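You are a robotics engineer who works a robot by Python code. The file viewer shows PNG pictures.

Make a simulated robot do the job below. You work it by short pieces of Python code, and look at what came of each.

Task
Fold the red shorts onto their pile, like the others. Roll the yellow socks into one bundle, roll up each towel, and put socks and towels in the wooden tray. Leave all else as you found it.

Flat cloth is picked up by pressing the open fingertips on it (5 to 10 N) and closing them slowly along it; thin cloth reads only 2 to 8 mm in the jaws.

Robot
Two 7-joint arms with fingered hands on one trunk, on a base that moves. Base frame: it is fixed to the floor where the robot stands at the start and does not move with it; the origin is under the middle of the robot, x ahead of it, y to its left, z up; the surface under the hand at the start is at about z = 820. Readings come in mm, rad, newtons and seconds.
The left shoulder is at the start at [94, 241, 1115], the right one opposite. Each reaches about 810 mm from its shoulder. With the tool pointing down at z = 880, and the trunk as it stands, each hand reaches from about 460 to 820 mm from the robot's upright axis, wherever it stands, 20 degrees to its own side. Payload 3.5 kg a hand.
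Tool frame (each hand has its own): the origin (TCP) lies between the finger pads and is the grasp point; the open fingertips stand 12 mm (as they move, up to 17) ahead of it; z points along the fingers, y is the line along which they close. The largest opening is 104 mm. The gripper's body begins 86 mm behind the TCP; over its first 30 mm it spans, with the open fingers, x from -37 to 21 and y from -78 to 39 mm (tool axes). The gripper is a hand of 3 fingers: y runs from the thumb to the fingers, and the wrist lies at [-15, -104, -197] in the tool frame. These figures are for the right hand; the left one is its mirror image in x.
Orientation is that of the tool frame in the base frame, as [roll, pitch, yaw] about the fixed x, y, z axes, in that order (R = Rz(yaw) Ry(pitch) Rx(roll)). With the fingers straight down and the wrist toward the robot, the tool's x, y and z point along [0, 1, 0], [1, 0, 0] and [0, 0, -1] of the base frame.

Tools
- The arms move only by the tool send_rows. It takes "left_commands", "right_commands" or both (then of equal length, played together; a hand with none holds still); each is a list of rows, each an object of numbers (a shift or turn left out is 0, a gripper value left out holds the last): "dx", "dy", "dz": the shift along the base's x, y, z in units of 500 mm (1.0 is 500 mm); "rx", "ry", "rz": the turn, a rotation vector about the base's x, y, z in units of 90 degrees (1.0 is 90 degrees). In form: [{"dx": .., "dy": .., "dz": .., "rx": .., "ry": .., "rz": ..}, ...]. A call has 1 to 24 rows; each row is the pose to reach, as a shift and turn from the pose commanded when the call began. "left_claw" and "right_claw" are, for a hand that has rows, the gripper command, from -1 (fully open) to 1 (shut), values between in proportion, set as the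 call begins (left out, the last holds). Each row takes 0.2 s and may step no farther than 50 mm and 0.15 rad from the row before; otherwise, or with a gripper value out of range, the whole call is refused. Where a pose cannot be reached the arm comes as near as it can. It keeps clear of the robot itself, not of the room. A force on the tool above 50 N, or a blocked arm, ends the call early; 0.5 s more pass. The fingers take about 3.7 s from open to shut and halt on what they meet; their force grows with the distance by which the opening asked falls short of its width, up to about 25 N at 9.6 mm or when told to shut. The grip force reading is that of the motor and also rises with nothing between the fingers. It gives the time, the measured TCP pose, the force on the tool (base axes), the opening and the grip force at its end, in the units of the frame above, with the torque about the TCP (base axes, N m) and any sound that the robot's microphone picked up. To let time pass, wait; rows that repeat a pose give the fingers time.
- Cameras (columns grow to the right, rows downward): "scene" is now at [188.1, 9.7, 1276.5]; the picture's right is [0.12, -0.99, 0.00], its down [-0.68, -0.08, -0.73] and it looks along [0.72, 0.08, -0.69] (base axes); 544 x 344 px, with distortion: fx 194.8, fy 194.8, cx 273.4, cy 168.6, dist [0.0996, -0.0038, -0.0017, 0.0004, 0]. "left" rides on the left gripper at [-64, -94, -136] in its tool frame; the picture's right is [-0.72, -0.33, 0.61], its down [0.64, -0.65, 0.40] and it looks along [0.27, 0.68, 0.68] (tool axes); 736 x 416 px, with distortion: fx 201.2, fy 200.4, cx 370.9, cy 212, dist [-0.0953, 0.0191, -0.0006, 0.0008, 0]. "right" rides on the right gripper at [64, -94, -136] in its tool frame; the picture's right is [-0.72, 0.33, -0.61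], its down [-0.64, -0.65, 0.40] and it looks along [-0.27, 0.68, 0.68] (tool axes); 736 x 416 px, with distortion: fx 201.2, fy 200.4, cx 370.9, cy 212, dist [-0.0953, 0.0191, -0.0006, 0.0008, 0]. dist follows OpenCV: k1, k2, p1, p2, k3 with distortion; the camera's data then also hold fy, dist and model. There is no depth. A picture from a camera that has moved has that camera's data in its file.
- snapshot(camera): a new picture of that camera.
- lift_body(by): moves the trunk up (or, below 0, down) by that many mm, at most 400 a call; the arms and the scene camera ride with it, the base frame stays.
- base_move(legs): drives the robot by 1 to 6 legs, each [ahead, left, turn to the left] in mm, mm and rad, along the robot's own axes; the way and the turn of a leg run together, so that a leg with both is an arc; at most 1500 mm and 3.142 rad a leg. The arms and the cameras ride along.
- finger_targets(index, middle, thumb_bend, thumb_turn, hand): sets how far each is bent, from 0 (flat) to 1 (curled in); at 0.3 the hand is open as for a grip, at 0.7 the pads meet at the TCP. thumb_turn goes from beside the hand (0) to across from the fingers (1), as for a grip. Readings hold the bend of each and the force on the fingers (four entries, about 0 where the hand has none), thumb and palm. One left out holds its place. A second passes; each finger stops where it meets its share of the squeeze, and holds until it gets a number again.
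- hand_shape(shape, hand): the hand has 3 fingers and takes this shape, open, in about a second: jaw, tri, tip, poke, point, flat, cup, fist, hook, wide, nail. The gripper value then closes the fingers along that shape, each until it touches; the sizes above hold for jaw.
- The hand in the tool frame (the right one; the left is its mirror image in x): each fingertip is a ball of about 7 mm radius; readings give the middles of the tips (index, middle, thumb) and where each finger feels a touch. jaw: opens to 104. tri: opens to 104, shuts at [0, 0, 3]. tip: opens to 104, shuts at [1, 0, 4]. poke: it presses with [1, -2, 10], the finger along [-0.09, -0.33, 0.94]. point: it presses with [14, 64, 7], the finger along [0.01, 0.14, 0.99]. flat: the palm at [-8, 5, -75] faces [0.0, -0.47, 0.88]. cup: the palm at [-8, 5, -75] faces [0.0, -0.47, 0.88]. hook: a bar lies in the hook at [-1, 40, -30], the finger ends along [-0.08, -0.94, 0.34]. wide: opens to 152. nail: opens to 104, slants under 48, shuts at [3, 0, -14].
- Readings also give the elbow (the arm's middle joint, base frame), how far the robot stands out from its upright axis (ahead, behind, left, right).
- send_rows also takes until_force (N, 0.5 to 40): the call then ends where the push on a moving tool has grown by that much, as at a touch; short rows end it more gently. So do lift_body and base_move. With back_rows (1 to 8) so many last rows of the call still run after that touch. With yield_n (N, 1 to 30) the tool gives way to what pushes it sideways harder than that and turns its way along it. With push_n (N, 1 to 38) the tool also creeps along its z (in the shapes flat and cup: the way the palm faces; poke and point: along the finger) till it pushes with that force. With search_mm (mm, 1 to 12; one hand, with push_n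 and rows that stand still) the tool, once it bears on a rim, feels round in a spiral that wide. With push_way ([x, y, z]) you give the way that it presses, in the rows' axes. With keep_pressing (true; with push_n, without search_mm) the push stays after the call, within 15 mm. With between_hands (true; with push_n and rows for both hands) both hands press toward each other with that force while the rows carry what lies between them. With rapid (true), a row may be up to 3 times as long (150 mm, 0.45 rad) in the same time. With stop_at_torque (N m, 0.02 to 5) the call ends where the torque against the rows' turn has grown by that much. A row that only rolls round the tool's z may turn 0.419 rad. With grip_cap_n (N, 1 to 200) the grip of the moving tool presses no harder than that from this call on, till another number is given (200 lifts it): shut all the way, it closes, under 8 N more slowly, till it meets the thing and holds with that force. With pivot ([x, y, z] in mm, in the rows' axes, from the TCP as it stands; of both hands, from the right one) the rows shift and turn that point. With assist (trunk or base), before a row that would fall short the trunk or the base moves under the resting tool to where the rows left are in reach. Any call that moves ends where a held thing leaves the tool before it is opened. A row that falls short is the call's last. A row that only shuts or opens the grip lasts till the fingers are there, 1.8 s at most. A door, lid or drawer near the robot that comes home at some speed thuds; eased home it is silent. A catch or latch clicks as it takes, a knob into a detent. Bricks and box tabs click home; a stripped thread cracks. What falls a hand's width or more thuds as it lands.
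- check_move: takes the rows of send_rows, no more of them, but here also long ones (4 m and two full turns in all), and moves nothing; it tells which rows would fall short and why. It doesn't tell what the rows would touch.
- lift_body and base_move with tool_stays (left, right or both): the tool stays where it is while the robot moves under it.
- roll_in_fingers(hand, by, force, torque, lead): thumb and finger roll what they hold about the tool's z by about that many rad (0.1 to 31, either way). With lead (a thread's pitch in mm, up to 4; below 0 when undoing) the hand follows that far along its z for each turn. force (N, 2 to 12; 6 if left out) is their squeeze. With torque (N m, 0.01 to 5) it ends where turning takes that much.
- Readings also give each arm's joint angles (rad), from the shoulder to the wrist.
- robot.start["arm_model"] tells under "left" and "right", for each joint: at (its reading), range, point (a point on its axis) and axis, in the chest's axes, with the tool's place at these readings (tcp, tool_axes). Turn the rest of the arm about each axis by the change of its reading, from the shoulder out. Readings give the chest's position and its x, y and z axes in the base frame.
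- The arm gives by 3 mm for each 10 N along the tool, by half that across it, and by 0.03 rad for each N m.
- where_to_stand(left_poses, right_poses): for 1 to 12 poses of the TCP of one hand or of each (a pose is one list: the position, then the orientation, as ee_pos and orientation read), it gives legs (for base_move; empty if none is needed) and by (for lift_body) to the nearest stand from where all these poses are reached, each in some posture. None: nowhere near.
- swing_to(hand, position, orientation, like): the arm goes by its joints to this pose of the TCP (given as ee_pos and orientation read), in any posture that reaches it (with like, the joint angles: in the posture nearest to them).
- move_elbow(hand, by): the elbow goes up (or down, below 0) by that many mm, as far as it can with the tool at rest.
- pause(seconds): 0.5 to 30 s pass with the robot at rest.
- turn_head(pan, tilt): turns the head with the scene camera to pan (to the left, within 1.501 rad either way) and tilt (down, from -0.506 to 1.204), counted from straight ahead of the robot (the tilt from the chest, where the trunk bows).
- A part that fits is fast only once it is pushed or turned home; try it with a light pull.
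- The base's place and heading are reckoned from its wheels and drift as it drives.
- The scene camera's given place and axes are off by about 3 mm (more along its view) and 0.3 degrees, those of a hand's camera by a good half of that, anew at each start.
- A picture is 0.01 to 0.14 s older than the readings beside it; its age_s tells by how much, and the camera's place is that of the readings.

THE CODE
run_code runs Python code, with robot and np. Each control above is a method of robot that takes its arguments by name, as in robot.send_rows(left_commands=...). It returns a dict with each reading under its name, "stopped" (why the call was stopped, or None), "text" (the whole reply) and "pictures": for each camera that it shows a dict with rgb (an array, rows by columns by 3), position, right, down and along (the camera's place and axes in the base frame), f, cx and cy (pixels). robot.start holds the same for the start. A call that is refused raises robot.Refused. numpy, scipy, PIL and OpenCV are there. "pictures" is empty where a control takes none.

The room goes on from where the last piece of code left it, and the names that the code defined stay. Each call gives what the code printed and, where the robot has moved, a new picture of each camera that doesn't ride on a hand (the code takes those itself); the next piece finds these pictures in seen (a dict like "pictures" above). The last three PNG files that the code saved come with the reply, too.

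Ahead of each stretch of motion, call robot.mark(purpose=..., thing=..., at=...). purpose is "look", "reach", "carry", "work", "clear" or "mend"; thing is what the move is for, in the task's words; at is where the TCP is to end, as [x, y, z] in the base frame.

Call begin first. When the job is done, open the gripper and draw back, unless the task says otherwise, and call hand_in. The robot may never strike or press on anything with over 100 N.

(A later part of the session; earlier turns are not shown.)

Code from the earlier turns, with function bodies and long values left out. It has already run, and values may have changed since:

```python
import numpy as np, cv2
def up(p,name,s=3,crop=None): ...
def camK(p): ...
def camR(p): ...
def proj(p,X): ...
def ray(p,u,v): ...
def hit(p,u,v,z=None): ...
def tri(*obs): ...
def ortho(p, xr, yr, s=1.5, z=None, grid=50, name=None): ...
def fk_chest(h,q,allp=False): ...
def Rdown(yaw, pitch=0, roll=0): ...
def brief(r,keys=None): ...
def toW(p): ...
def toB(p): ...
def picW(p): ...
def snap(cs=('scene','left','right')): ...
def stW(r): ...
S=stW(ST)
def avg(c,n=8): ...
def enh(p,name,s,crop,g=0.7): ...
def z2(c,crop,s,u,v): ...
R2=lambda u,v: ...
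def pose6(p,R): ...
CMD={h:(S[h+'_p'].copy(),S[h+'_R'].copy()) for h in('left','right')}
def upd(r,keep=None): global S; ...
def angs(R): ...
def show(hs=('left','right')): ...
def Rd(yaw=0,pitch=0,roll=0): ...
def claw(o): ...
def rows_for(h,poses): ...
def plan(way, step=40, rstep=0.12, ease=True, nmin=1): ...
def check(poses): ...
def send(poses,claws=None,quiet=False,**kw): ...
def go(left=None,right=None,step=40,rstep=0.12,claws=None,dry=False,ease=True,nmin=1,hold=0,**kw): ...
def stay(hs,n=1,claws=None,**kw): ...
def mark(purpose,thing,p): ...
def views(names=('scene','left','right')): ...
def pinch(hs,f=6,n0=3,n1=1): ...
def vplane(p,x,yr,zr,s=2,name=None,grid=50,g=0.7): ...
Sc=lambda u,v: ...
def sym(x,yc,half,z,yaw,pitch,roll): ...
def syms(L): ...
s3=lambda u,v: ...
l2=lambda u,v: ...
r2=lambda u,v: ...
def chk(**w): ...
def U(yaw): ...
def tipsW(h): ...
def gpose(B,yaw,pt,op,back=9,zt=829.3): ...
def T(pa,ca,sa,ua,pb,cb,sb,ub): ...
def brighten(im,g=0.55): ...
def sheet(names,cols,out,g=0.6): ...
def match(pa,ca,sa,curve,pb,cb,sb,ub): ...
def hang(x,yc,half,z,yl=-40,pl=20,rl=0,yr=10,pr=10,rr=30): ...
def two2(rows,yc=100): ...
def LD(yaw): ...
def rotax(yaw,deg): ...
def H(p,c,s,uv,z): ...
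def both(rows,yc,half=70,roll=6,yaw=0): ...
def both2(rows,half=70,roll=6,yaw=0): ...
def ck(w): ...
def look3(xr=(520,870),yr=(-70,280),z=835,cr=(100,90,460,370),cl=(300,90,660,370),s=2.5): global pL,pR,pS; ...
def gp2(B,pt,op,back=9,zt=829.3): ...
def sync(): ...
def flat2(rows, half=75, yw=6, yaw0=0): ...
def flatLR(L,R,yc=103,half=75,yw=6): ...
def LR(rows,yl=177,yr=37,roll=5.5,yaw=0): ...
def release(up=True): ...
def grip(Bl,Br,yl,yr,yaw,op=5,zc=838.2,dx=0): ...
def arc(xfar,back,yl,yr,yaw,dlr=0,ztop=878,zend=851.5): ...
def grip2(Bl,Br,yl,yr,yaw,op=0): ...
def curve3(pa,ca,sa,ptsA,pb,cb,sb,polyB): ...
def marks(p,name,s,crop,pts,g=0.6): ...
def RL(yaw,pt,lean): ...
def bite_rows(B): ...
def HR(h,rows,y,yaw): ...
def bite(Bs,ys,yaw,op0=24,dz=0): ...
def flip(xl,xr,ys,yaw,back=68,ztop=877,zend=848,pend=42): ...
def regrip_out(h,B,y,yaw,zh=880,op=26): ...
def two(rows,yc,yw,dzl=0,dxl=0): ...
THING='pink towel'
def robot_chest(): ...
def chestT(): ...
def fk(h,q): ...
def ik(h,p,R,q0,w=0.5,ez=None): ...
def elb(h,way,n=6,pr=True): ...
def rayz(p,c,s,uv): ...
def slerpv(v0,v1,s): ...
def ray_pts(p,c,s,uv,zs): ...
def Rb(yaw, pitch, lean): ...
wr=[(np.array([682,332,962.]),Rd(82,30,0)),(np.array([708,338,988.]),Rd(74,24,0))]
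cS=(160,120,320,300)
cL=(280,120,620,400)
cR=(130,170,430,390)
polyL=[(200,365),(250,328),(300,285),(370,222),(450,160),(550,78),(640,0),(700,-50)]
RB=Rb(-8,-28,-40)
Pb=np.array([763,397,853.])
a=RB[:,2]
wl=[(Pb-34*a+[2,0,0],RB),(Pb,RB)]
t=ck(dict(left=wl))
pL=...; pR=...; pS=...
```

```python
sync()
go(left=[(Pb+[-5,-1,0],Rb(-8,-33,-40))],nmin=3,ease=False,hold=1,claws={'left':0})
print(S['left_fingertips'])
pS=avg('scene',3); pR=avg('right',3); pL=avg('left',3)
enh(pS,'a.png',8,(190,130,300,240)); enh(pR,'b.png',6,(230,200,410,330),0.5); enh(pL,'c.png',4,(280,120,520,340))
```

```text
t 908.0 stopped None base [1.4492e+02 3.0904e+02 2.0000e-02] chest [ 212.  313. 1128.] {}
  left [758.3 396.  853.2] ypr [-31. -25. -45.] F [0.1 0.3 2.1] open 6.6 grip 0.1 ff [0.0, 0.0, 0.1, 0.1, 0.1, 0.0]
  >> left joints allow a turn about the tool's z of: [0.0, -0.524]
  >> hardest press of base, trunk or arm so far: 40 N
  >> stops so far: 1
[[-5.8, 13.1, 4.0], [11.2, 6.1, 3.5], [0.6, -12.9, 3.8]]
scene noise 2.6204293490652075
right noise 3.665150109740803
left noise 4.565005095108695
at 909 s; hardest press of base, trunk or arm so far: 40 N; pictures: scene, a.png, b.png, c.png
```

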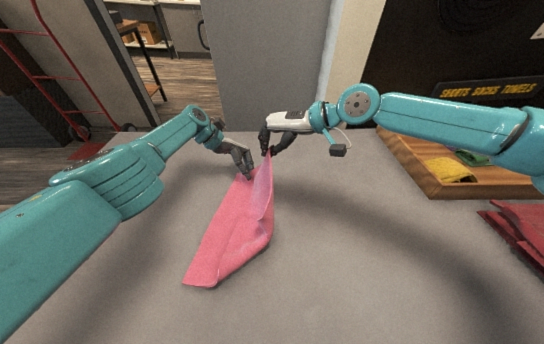

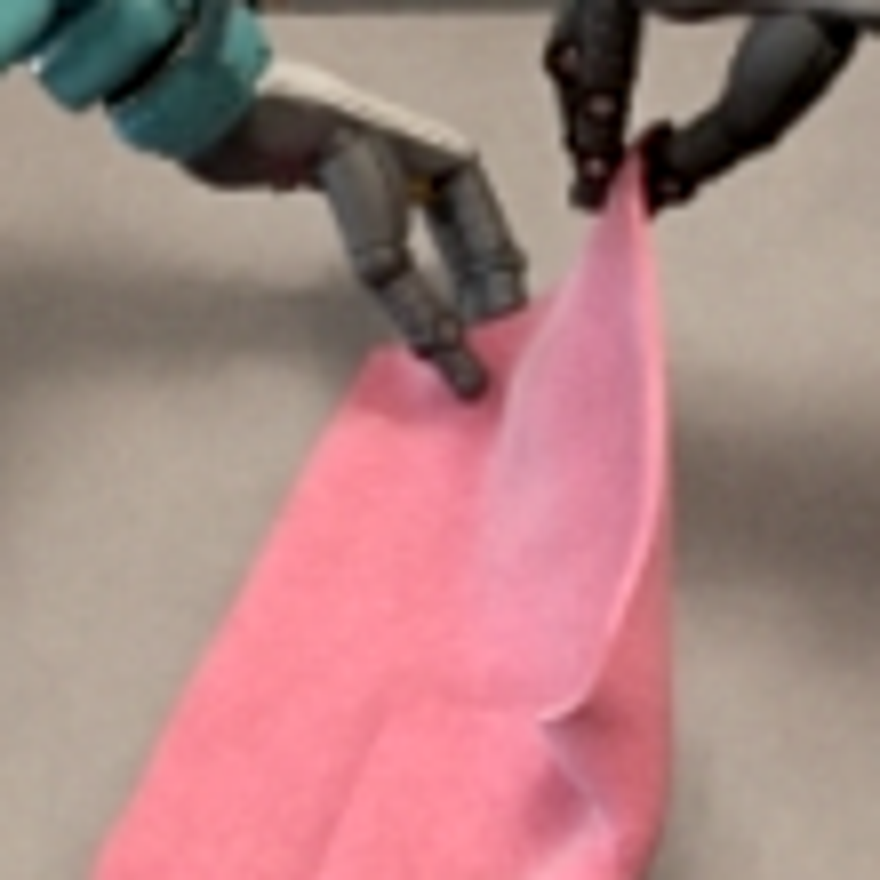

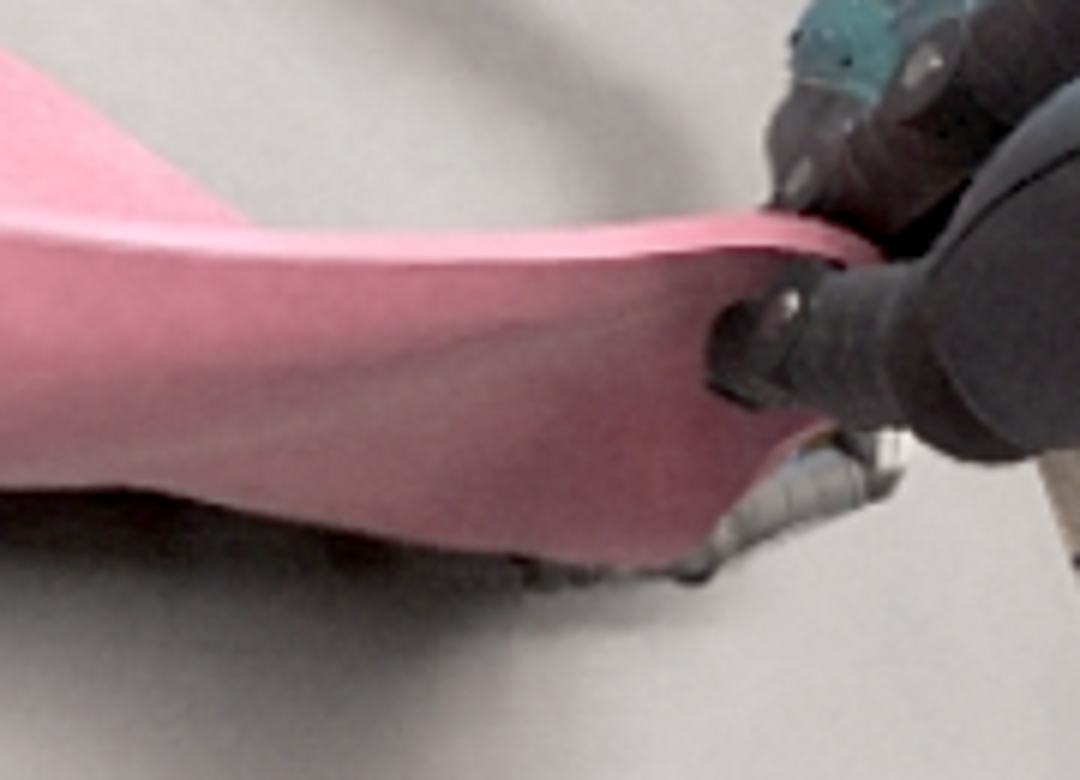

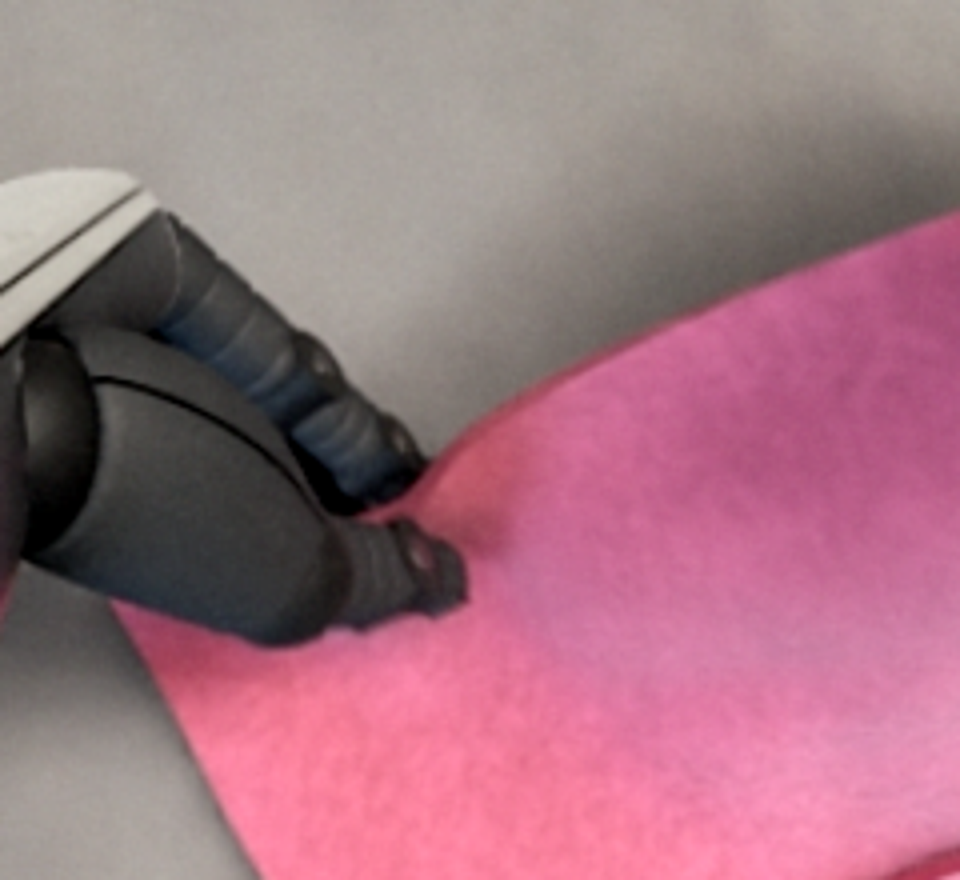

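```python
sync()
p,R=CMD['left']
mark('work',THING,p+[-8,6,22])
go(left=[(p+[-3,2,7],Rb(-8,-29,-38)),(p+[-10,7,24],Rb(-6,-20,-33))],step=10,ease=False,claws={'left':0})
print(S['left_fingertips'])
pS=avg('scene',3); pR=avg('right',3); pL=avg('left',3)
enh(pS,'a.png',8,(190,130,300,240)); enh(pR,'b.png',6,(230,200,410,330),0.5); enh(pL,'c.png',4,(280,120,520,340))
```

```text
t 910.5 stopped None base [1.4482e+02 3.0903e+02 2.0000e-02] chest [ 213.  313. 1127.] {}
  left [748.5 403.  877.1] ypr [-17. -17. -35.] F [ 0.2 -0.2  1.4] open 0.0 grip 24.6 ff [0.0, 0.0, 0.1, 0.0, 0.0, 0.1]
  >> left joints allow a turn about the tool's z of: [0.873, -1.396]
  >> hardest press of base, trunk or arm so far: 40 N
  >> stops so far: 1
[[-5.8, 5.8, 5.0], [12.4, 1.0, 4.5], [0.7, -10.9, 3.8]]
scene noise 2.613847682968536
right noise 4.391048503692865
left noise 5.097056377159977
at 912 s; hardest press of base, trunk or arm so far: 40 N; pictures: scene, a.png, b.png, c.png
```

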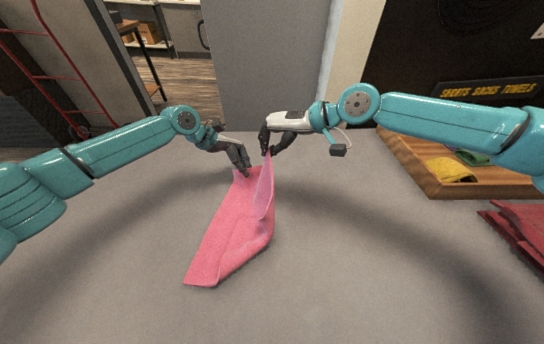

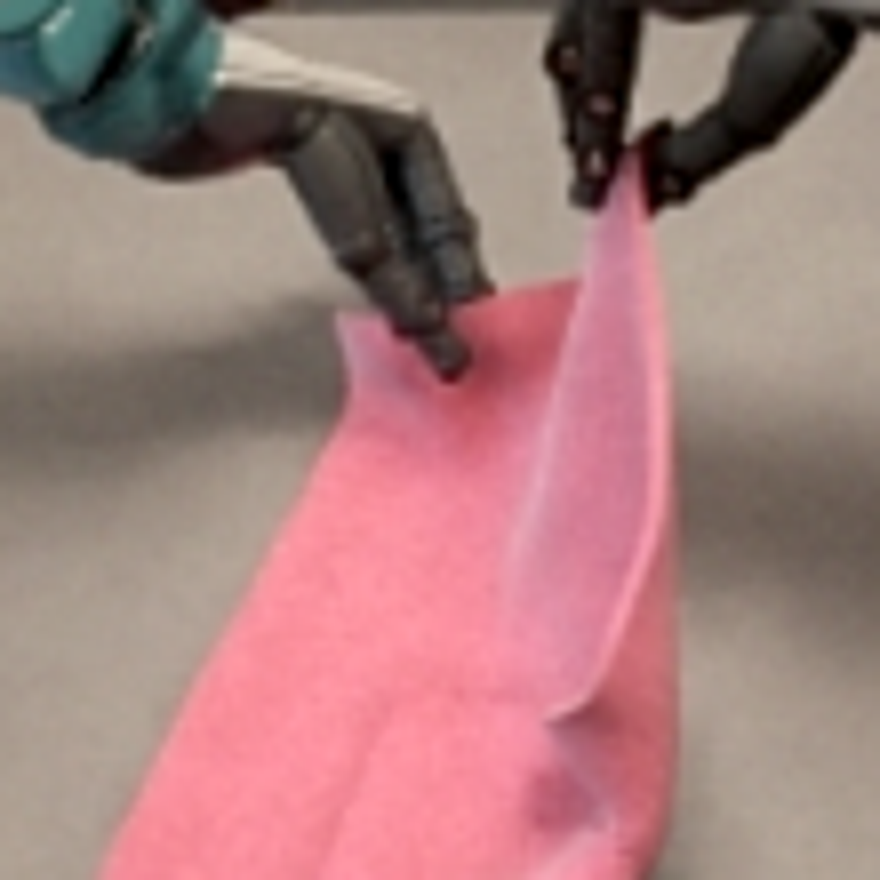

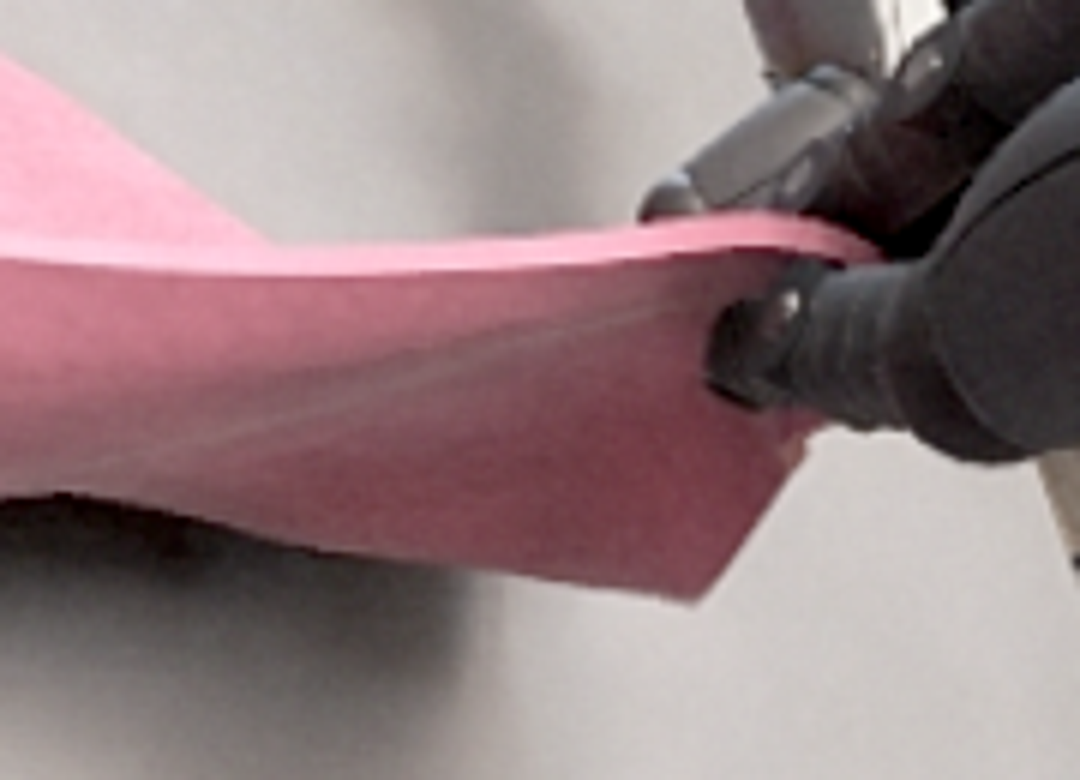

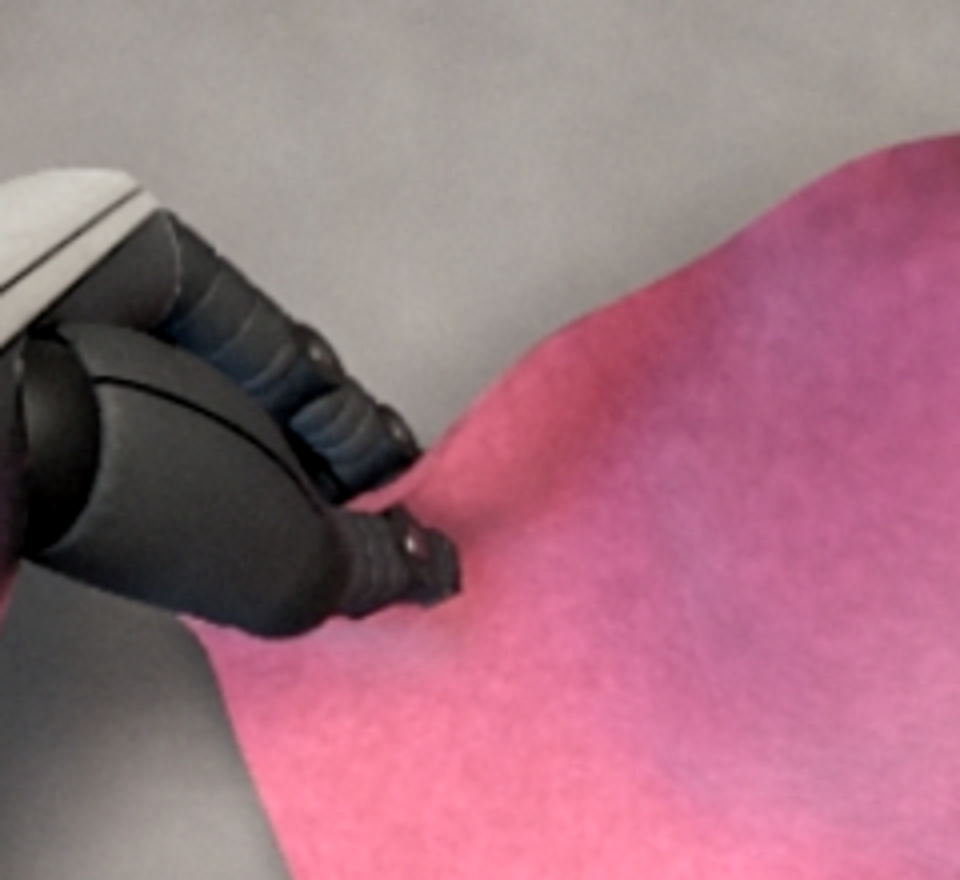

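```python
sync()
wl=[(np.array([722,408,950.]),Rb(-4,-12,-22)),(np.array([660,395,1035.]),Rb(0,-8,-10)),(np.array([570,375,1125.]),Rb(0,-10,-5)),(np.array([490,366,1180.]),Rb(0,-14,-4))]
wr=[(np.array([698,280,1012.]),Rd(80,30,0)),(np.array([652,245,1058.]),Rd(88,36,0)),(np.array([570,220,1130.]),Rd(96,40,0)),(np.array([490,210,1182.]),Rd(100,40,0))]
print([round(float(np.linalg.norm(a[0]-b[0]))) for a,b in zip(wl,wr)])
t=ck(dict(left=wl,right=wr)); print(t); elb('left',wl); elb('right',wr)
```

```text
[144, 152, 155, 156]
every row is in reach
   left (0.0, [484.0, 714.0, 1105.0], [668.0, 506.0, 1143.0], [1.68, 0.63, -1.37, 1.61, 1.38, -1.16, 0.98])
   left (0.0, [488.0, 700.0, 1171.0], [584.0, 446.0, 1239.0], [1.93, 0.58, -1.38, 1.87, 1.34, -1.5, 1.32])
   left (0.0, [481.0, 671.0, 1240.0], [501.0, 409.0, 1335.0], [2.17, 0.47, -1.26, 1.94, 1.62, -1.76, 1.49])
   left (0.0, [464.0, 652.0, 1285.0], [436.0, 396.0, 1395.0], [2.33, 0.4, -1.15, 1.93, 1.89, -1.89, 1.63])
   right (0.0, [482.0, -103.0, 1094.0], [680.0, 91.0, 1131.0], [1.62, 0.73, -1.33, 1.61, 2.2, -0.74, -0.81])
   right (0.0, [455.0, -135.0, 1090.0], [660.0, 44.0, 1156.0], [1.57, 0.86, -1.18, 1.71, 2.4, -0.89, -0.95])
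   right (0.0, [423.0, -166.0, 1107.0], [607.0, 16.0, 1214.0], [1.61, 1.01, -1.05, 1.9, 2.58, -0.98, -0.9])
   right (0.0, [394.0, -186.0, 1129.0], [541.0, 9.0, 1266.0], [1.7, 1.13, -0.96, 2.09, 2.7, -0.99, -0.76])
at 912 s; hardest press of base, trunk or arm so far: 40 N; pictures: scene
```

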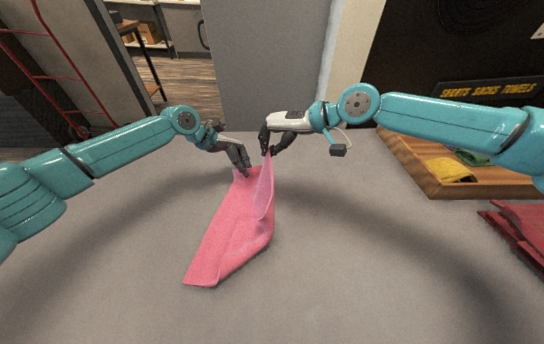

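```python
mark('work',THING,wl[-1][0])
go(left=wl,right=wr,step=30,rstep=0.11)
pS=avg('scene',3); pR=avg('right',3); pL=avg('left',3)
enh(pS,'a.png',2.5,(0,0,544,344)); enh(pR,'b.png',2,(0,0,736,416)); enh(pL,'c.png',2,(0,0,736,416))
```

```text
t 915.1 stopped None base [1.4492e+02 3.0904e+02 2.0000e-02] chest [ 213.  313. 1127.] {}
  left [ 490.1  365.2 1179.7] ypr [ -1. -14.  -4.] F [ 1.  -5.1  0.8] open 0.0 grip 24.7 ff [0.0, 0.1, 0.1, 0.0, 0.0, 0.0]
  right [ 489.6  211.1 1181.7] ypr [100.  40.   0.] F [ 0.8  4.  -0.2] open 0.0 grip 25.1 ff [0.1, 0.0, 0.0, 0.0, 0.0, 0.0]
  >> left joints allow a turn about the tool's z of: [2.967, -1.396]
  >> right joints allow a turn about the tool's z of: [3.84, -2.618]
  >> hardest press of base, trunk or arm so far: 40 N
  >> stops so far: 1
scene noise 4.282240367077064
right noise 4.394107746307135
left noise 5.969865915900223
at 916 s; hardest press of base, trunk or arm so far: 40 N; pictures: scene, a.png, b.png, c.png
```

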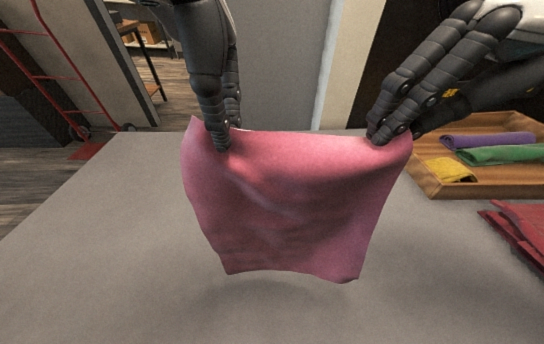

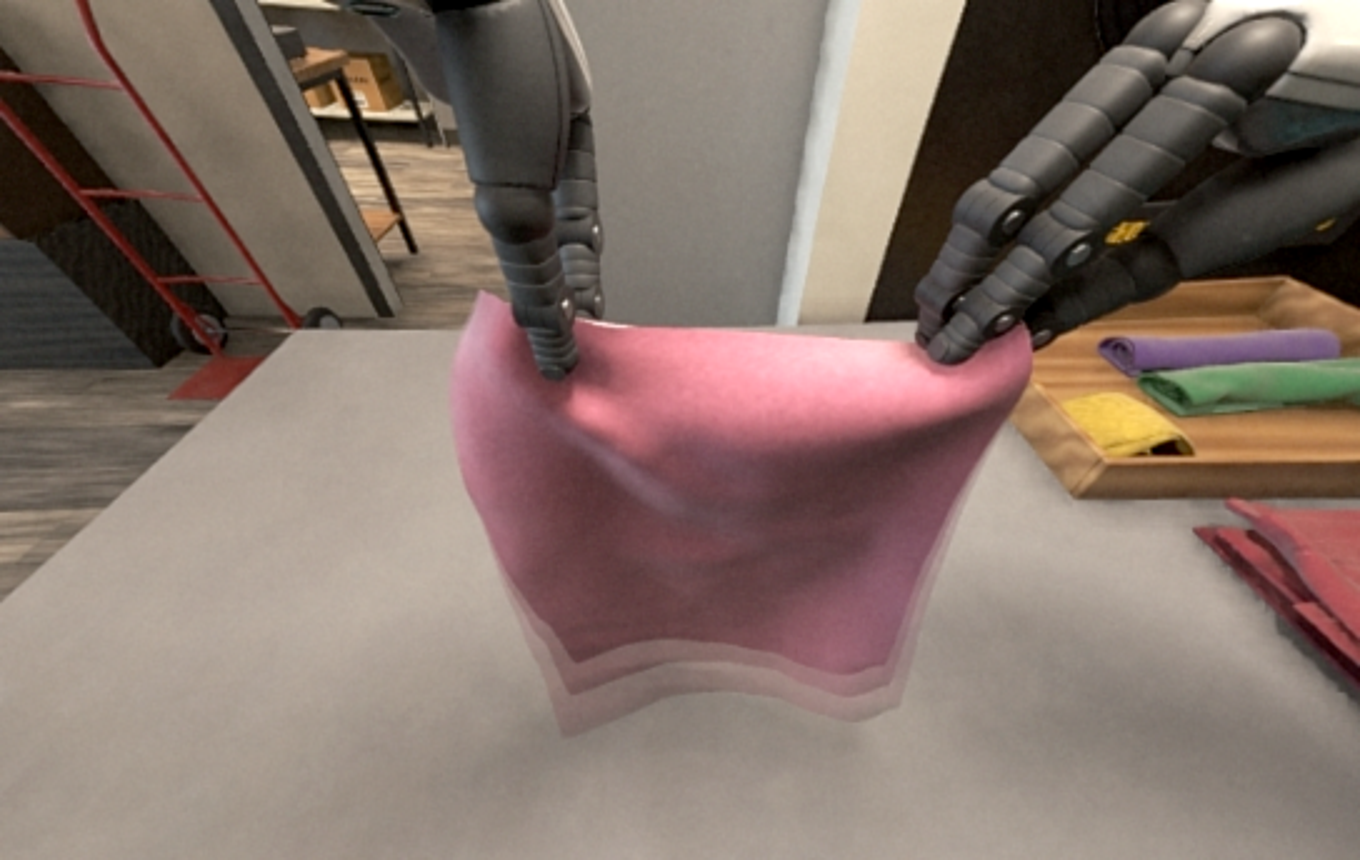

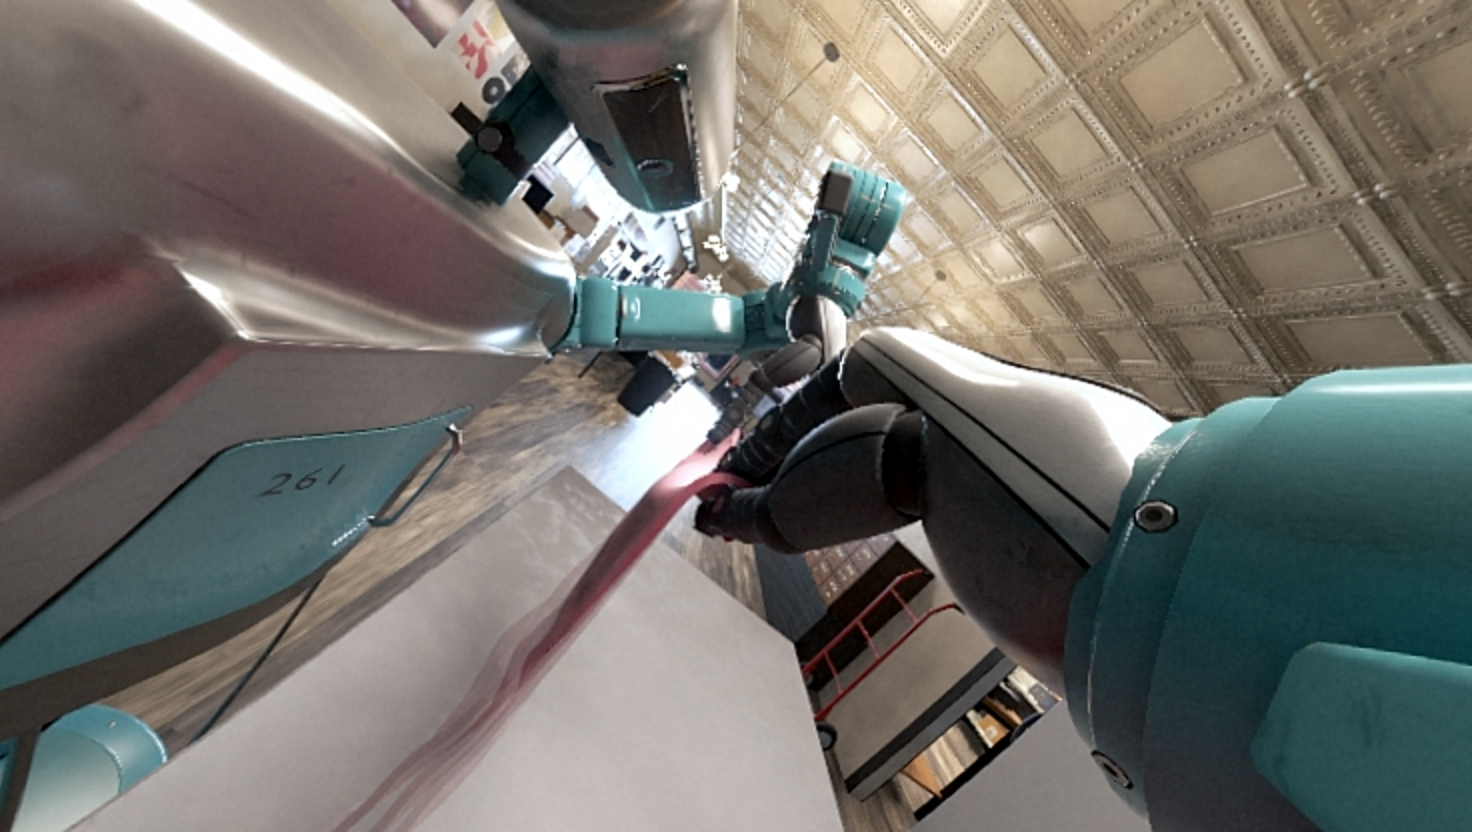

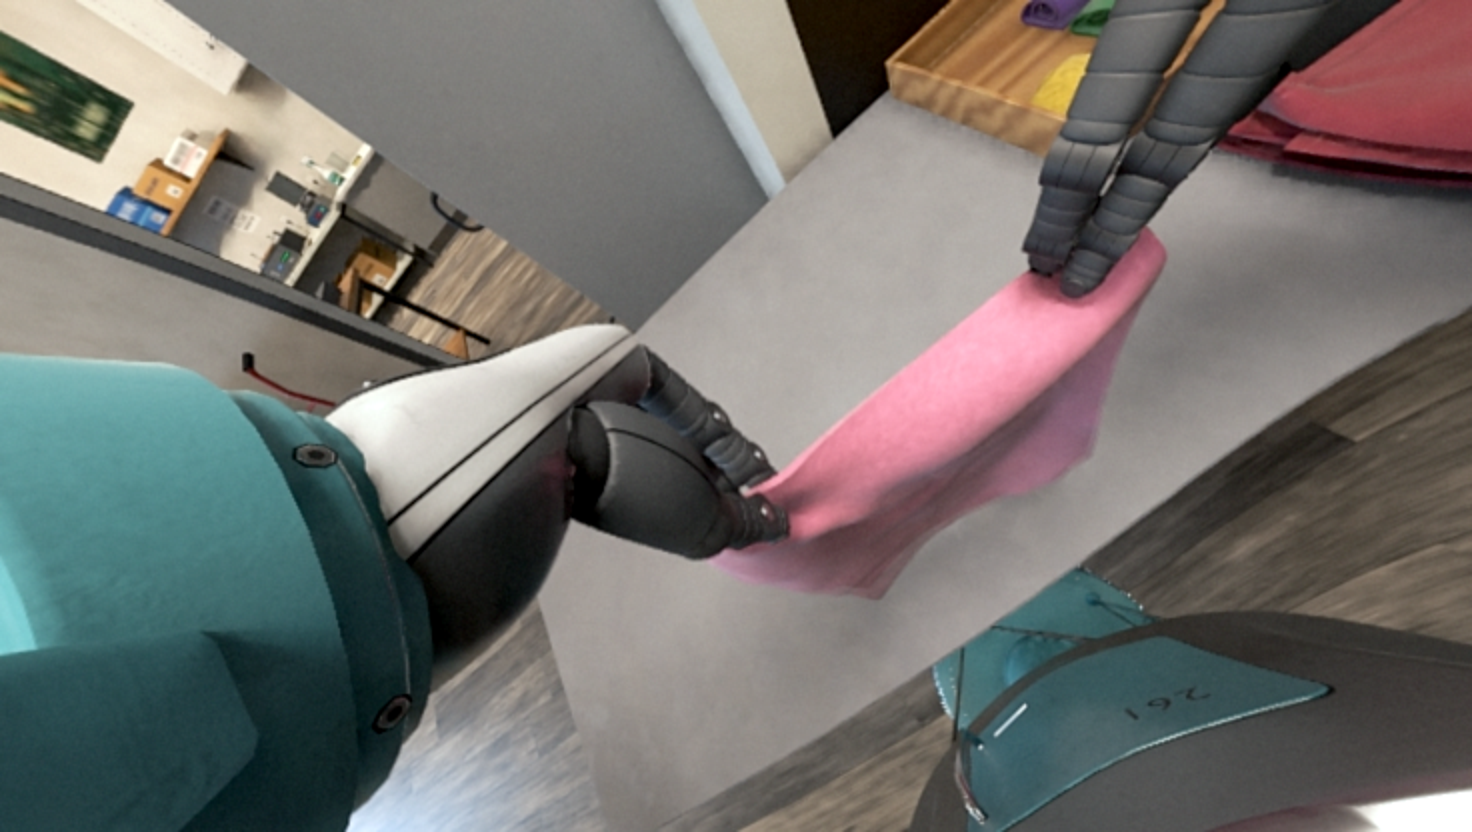

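```python
pS=snap('scene') if False else avg('scene',2); pL=avg('left',2); pR=avg('right',2)
cS=(160,100,430,310); cL=(330,90,620,330)
enh(pS,'a.png',4,cS); enh(pL,'b.png',4,cL)
```

```text
scene noise 2.485237118103055
left noise 6.012843375487737
right noise 2.587652200041806
at 920 s; hardest press of base, trunk or arm so far: 40 N; pictures: a.png, b.png
```

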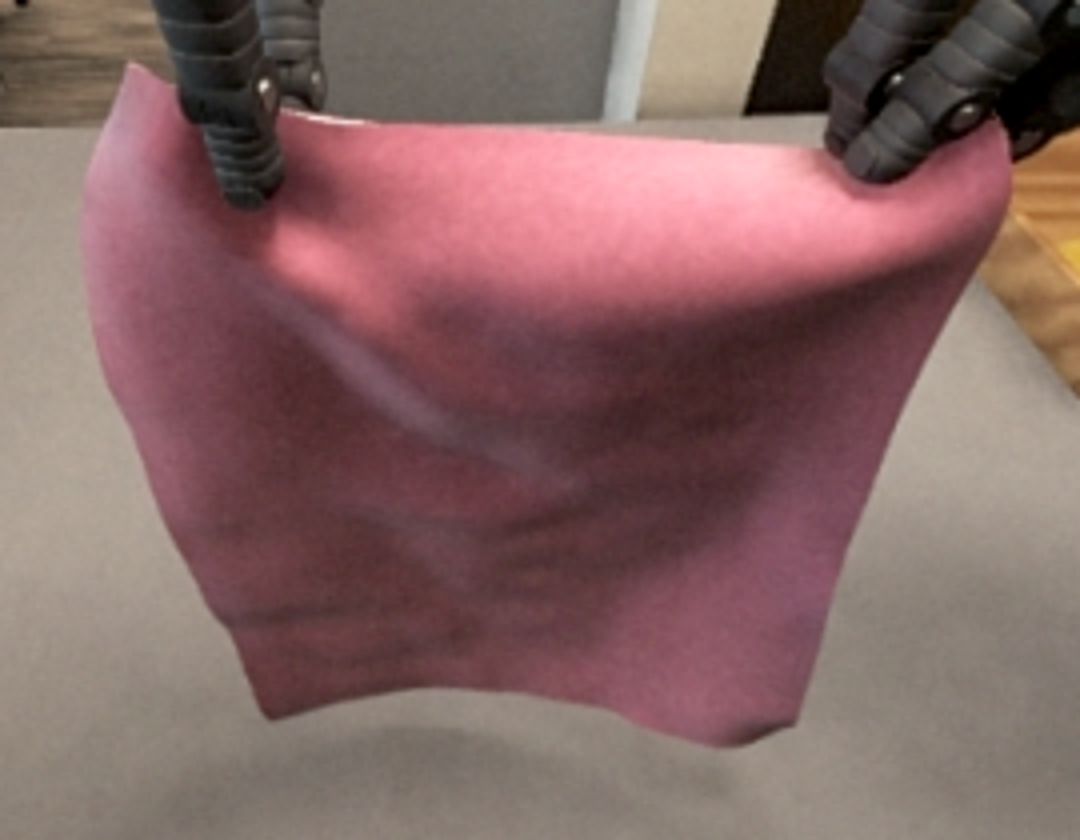

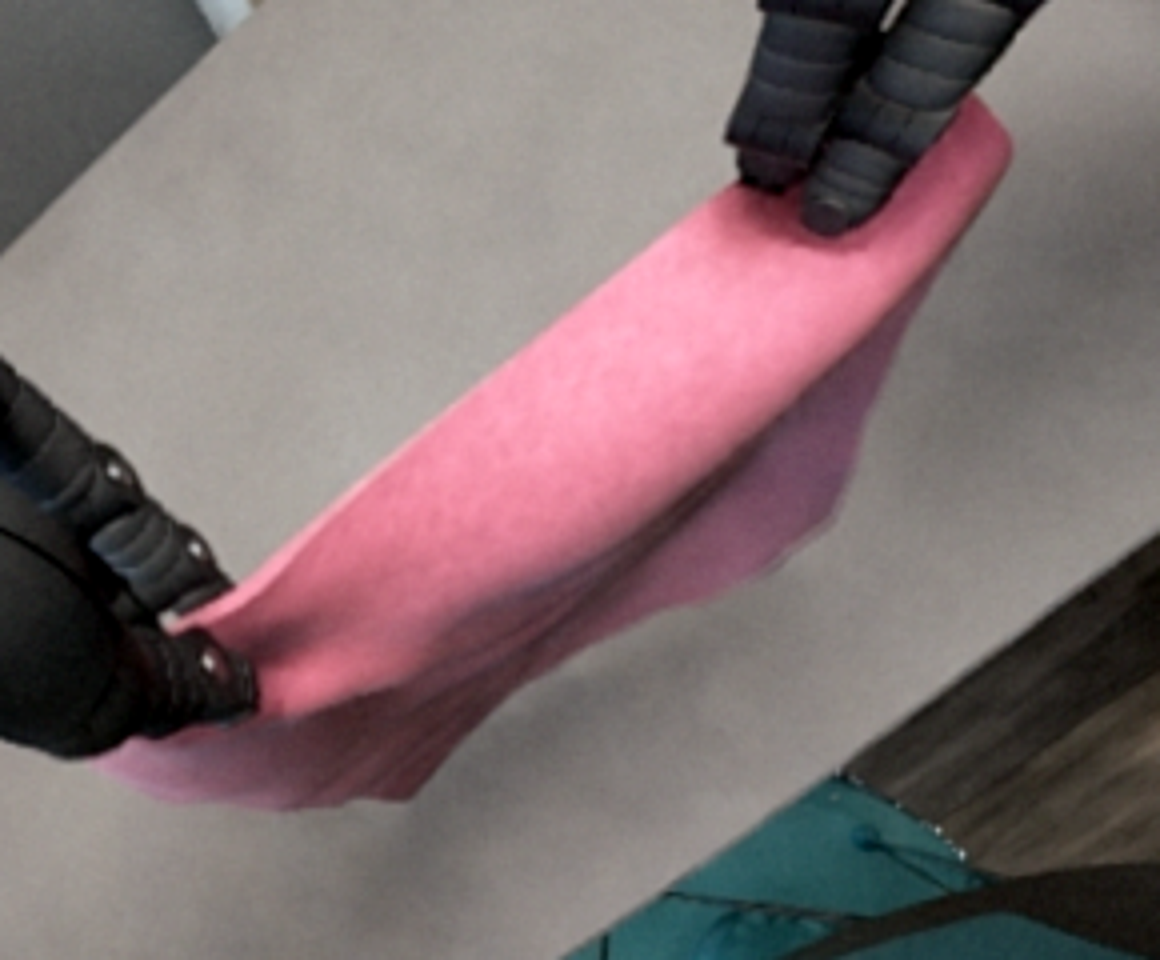

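```python
print('D',T(pS,cS,4,(270,720),pL,cL,4,(413,798)))
print('A',T(pS,cS,4,(797,724),pL,cL,4,(833,520)))
print('A2',T(pS,cS,4,(725,747),pL,cL,4,(775,570)))
sync()
rows=[(474,1168,-14),(470,1146,-12),(510,1122,-5),(556,1084,3),(640,980,14),(712,905,14),(738,884,8)]
wl=[(np.array([x,365,z],float),Rb(0,p,-3)) for x,z,p in rows]
rr=[(100,40,0),(100,40,0),(98,42,0),(96,44,0),(92,46,0),(88,46,0),(86,44,0)]
wr=[(np.array([x+dx,216,z+dz],float),Rd(*a)) for (x,z,p),a,dx,dz in zip(rows,rr,(0,0,2,4,6,8,8),(0,0,-1,-2,-3,-4,-4))]
t=ck(dict(left=wl,right=wr)); print(t); elb('left',wl); elb('right',wr)
```

```text
D (array([459.6, 403.7, 873.9]), [1.3, 1.3])
A (array([453.8, 167.2, 907.1]), [4.1, 4.1])
A2 (array([452.1, 192.7, 880. ]), [3.3, 3.3])
every row is in reach
   left (0.0, [442.0, 660.0, 1308.0], [420.0, 391.0, 1384.0], [2.45, 0.44, -1.28, 2.0, 1.98, -1.76, 1.65])
   left (0.0, [444.0, 663.0, 1304.0], [409.0, 391.0, 1360.0], [2.43, 0.45, -1.3, 2.1, 1.93, -1.72, 1.72])
   left (0.0, [452.0, 667.0, 1292.0], [423.0, 391.0, 1326.0], [2.39, 0.46, -1.37, 2.16, 1.73, -1.67, 1.72])
   left (0.0, [465.0, 669.0, 1272.0], [441.0, 390.0, 1274.0], [2.32, 0.47, -1.5, 2.22, 1.46, -1.6, 1.76])
   left (0.0, [498.0, 662.0, 1207.0], [491.0, 389.0, 1145.0], [2.09, 0.44, -1.8, 2.21, 0.86, -1.49, 1.88])
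   left (0.0, [513.0, 650.0, 1158.0], [563.0, 389.0, 1070.0], [1.93, 0.39, -1.92, 1.93, 0.67, -1.28, 1.82])
   left (0.0, [517.0, 640.0, 1149.0], [607.0, 390.0, 1064.0], [1.89, 0.36, -1.92, 1.74, 0.79, -1.14, 1.68])
   right (0.0, [388.0, -190.0, 1118.0], [525.0, 15.0, 1252.0], [1.62, 1.15, -0.9, 2.18, 2.66, -0.94, -0.73])
   right (0.0, [379.0, -195.0, 1111.0], [521.0, 15.0, 1230.0], [1.56, 1.18, -0.9, 2.23, 2.66, -0.91, -0.79])
   right (0.0, [388.0, -188.0, 1095.0], [556.0, 11.0, 1198.0], [1.47, 1.14, -0.94, 2.12, 2.63, -0.91, -0.91])
   right (0.0, [401.0, -177.0, 1073.0], [597.0, 7.0, 1151.0], [1.37, 1.07, -0.97, 1.98, 2.61, -0.92, -1.06])
   right (0.0, [428.0, -139.0, 1021.0], [669.0, 2.0, 1039.0], [1.2, 0.88, -1.02, 1.6, 2.58, -1.0, -1.37])
   right (0.0, [462.0, -83.0, 993.0], [728.0, 1.0, 963.0], [1.19, 0.64, -1.04, 1.13, 2.56, -1.13, -1.58])
   right (0.0, [477.0, -60.0, 994.0], [746.0, 3.0, 949.0], [1.22, 0.55, -1.06, 0.95, 2.53, -1.17, -1.63])
at 921 s; hardest press of base, trunk or arm so far: 40 N; pictures: scene
```

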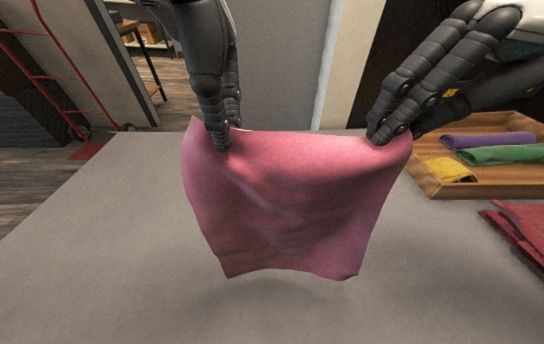

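```python
sync()
rows=[(488,1142,-13),(505,1118,-8),(548,1082,2),(635,978,14),(708,905,14),(733,884,8)]
wl=[(np.array([x,365,z],float),Rb(0,p,-3)) for x,z,p in rows]
rr=[(100,40,0),(98,42,0),(96,44,0),(92,45,0),(88,43,0),(86,40,0)]
wr=[(np.array([x+dx,216,z+dz],float),Rd(*a)) for (x,z,p),a,dx,dz in zip(rows,rr,(0,2,4,6,8,8),(0,-1,-2,-3,-4,-4))]
t=ck(dict(left=wl,right=wr)); print(t); elb('right',wr)
if 'short' not in t:
    mark('work',THING,wl[-1][0])
    go(left=wl,right=wr,step=24,rstep=0.11)
    look3(xr=(420,820),yr=(120,480),z=827)
    enh(pS,'s.png',4,(150,110,400,330))
```

```text
every row is in reach
   right (0.0, [388.0, -189.0, 1108.0], [539.0, 15.0, 1226.0], [1.55, 1.14, -0.92, 2.16, 2.64, -0.94, -0.81])
   right (0.0, [384.0, -191.0, 1094.0], [551.0, 11.0, 1194.0], [1.46, 1.15, -0.94, 2.15, 2.63, -0.9, -0.92])
   right (0.0, [396.0, -181.0, 1073.0], [589.0, 7.0, 1149.0], [1.36, 1.09, -0.97, 2.01, 2.61, -0.91, -1.06])
   right (0.0, [425.0, -143.0, 1023.0], [664.0, 3.0, 1041.0], [1.2, 0.89, -1.03, 1.63, 2.57, -0.99, -1.36])
   right (0.0, [461.0, -89.0, 999.0], [724.0, 5.0, 974.0], [1.21, 0.67, -1.06, 1.18, 2.52, -1.1, -1.53])
   right (0.0, [475.0, -69.0, 1001.0], [742.0, 9.0, 964.0], [1.24, 0.59, -1.09, 1.03, 2.48, -1.12, -1.56])
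t 925.0 stopped None base [1.4482e+02 3.0903e+02 2.0000e-02] chest [ 213.  313. 1128.] {}
  left [732.9 364.7 885. ] ypr [ 0.  8. -3.] F [ 0.9 -3.1 -0.1] open 0.0 grip 25.5 ff [0.0, 0.0, 0.0, 0.0, 0.1, 0.1]
  right [741.4 215.1 879.9] ypr [86. 40.  0.] F [0.3 2.3 1. ] open 0.0 grip 24.4 ff [0.0, 0.0, 0.0, 0.0, 0.0, 0.1]
  >> left joints allow a turn about the tool's z of: [0.873, -1.92]
  >> right joints allow a turn about the tool's z of: [0.873, -0.524]
  >> hardest press of base, trunk or arm so far: 40 N
  >> stops so far: 1
right noise 8.761411737040135
left noise 3.2451727111204014
scene noise 2.4354141729366163
at 925 s; hardest press of base, trunk or arm so far: 40 N; pictures: scene, o1.png, o2.png, s.png
```

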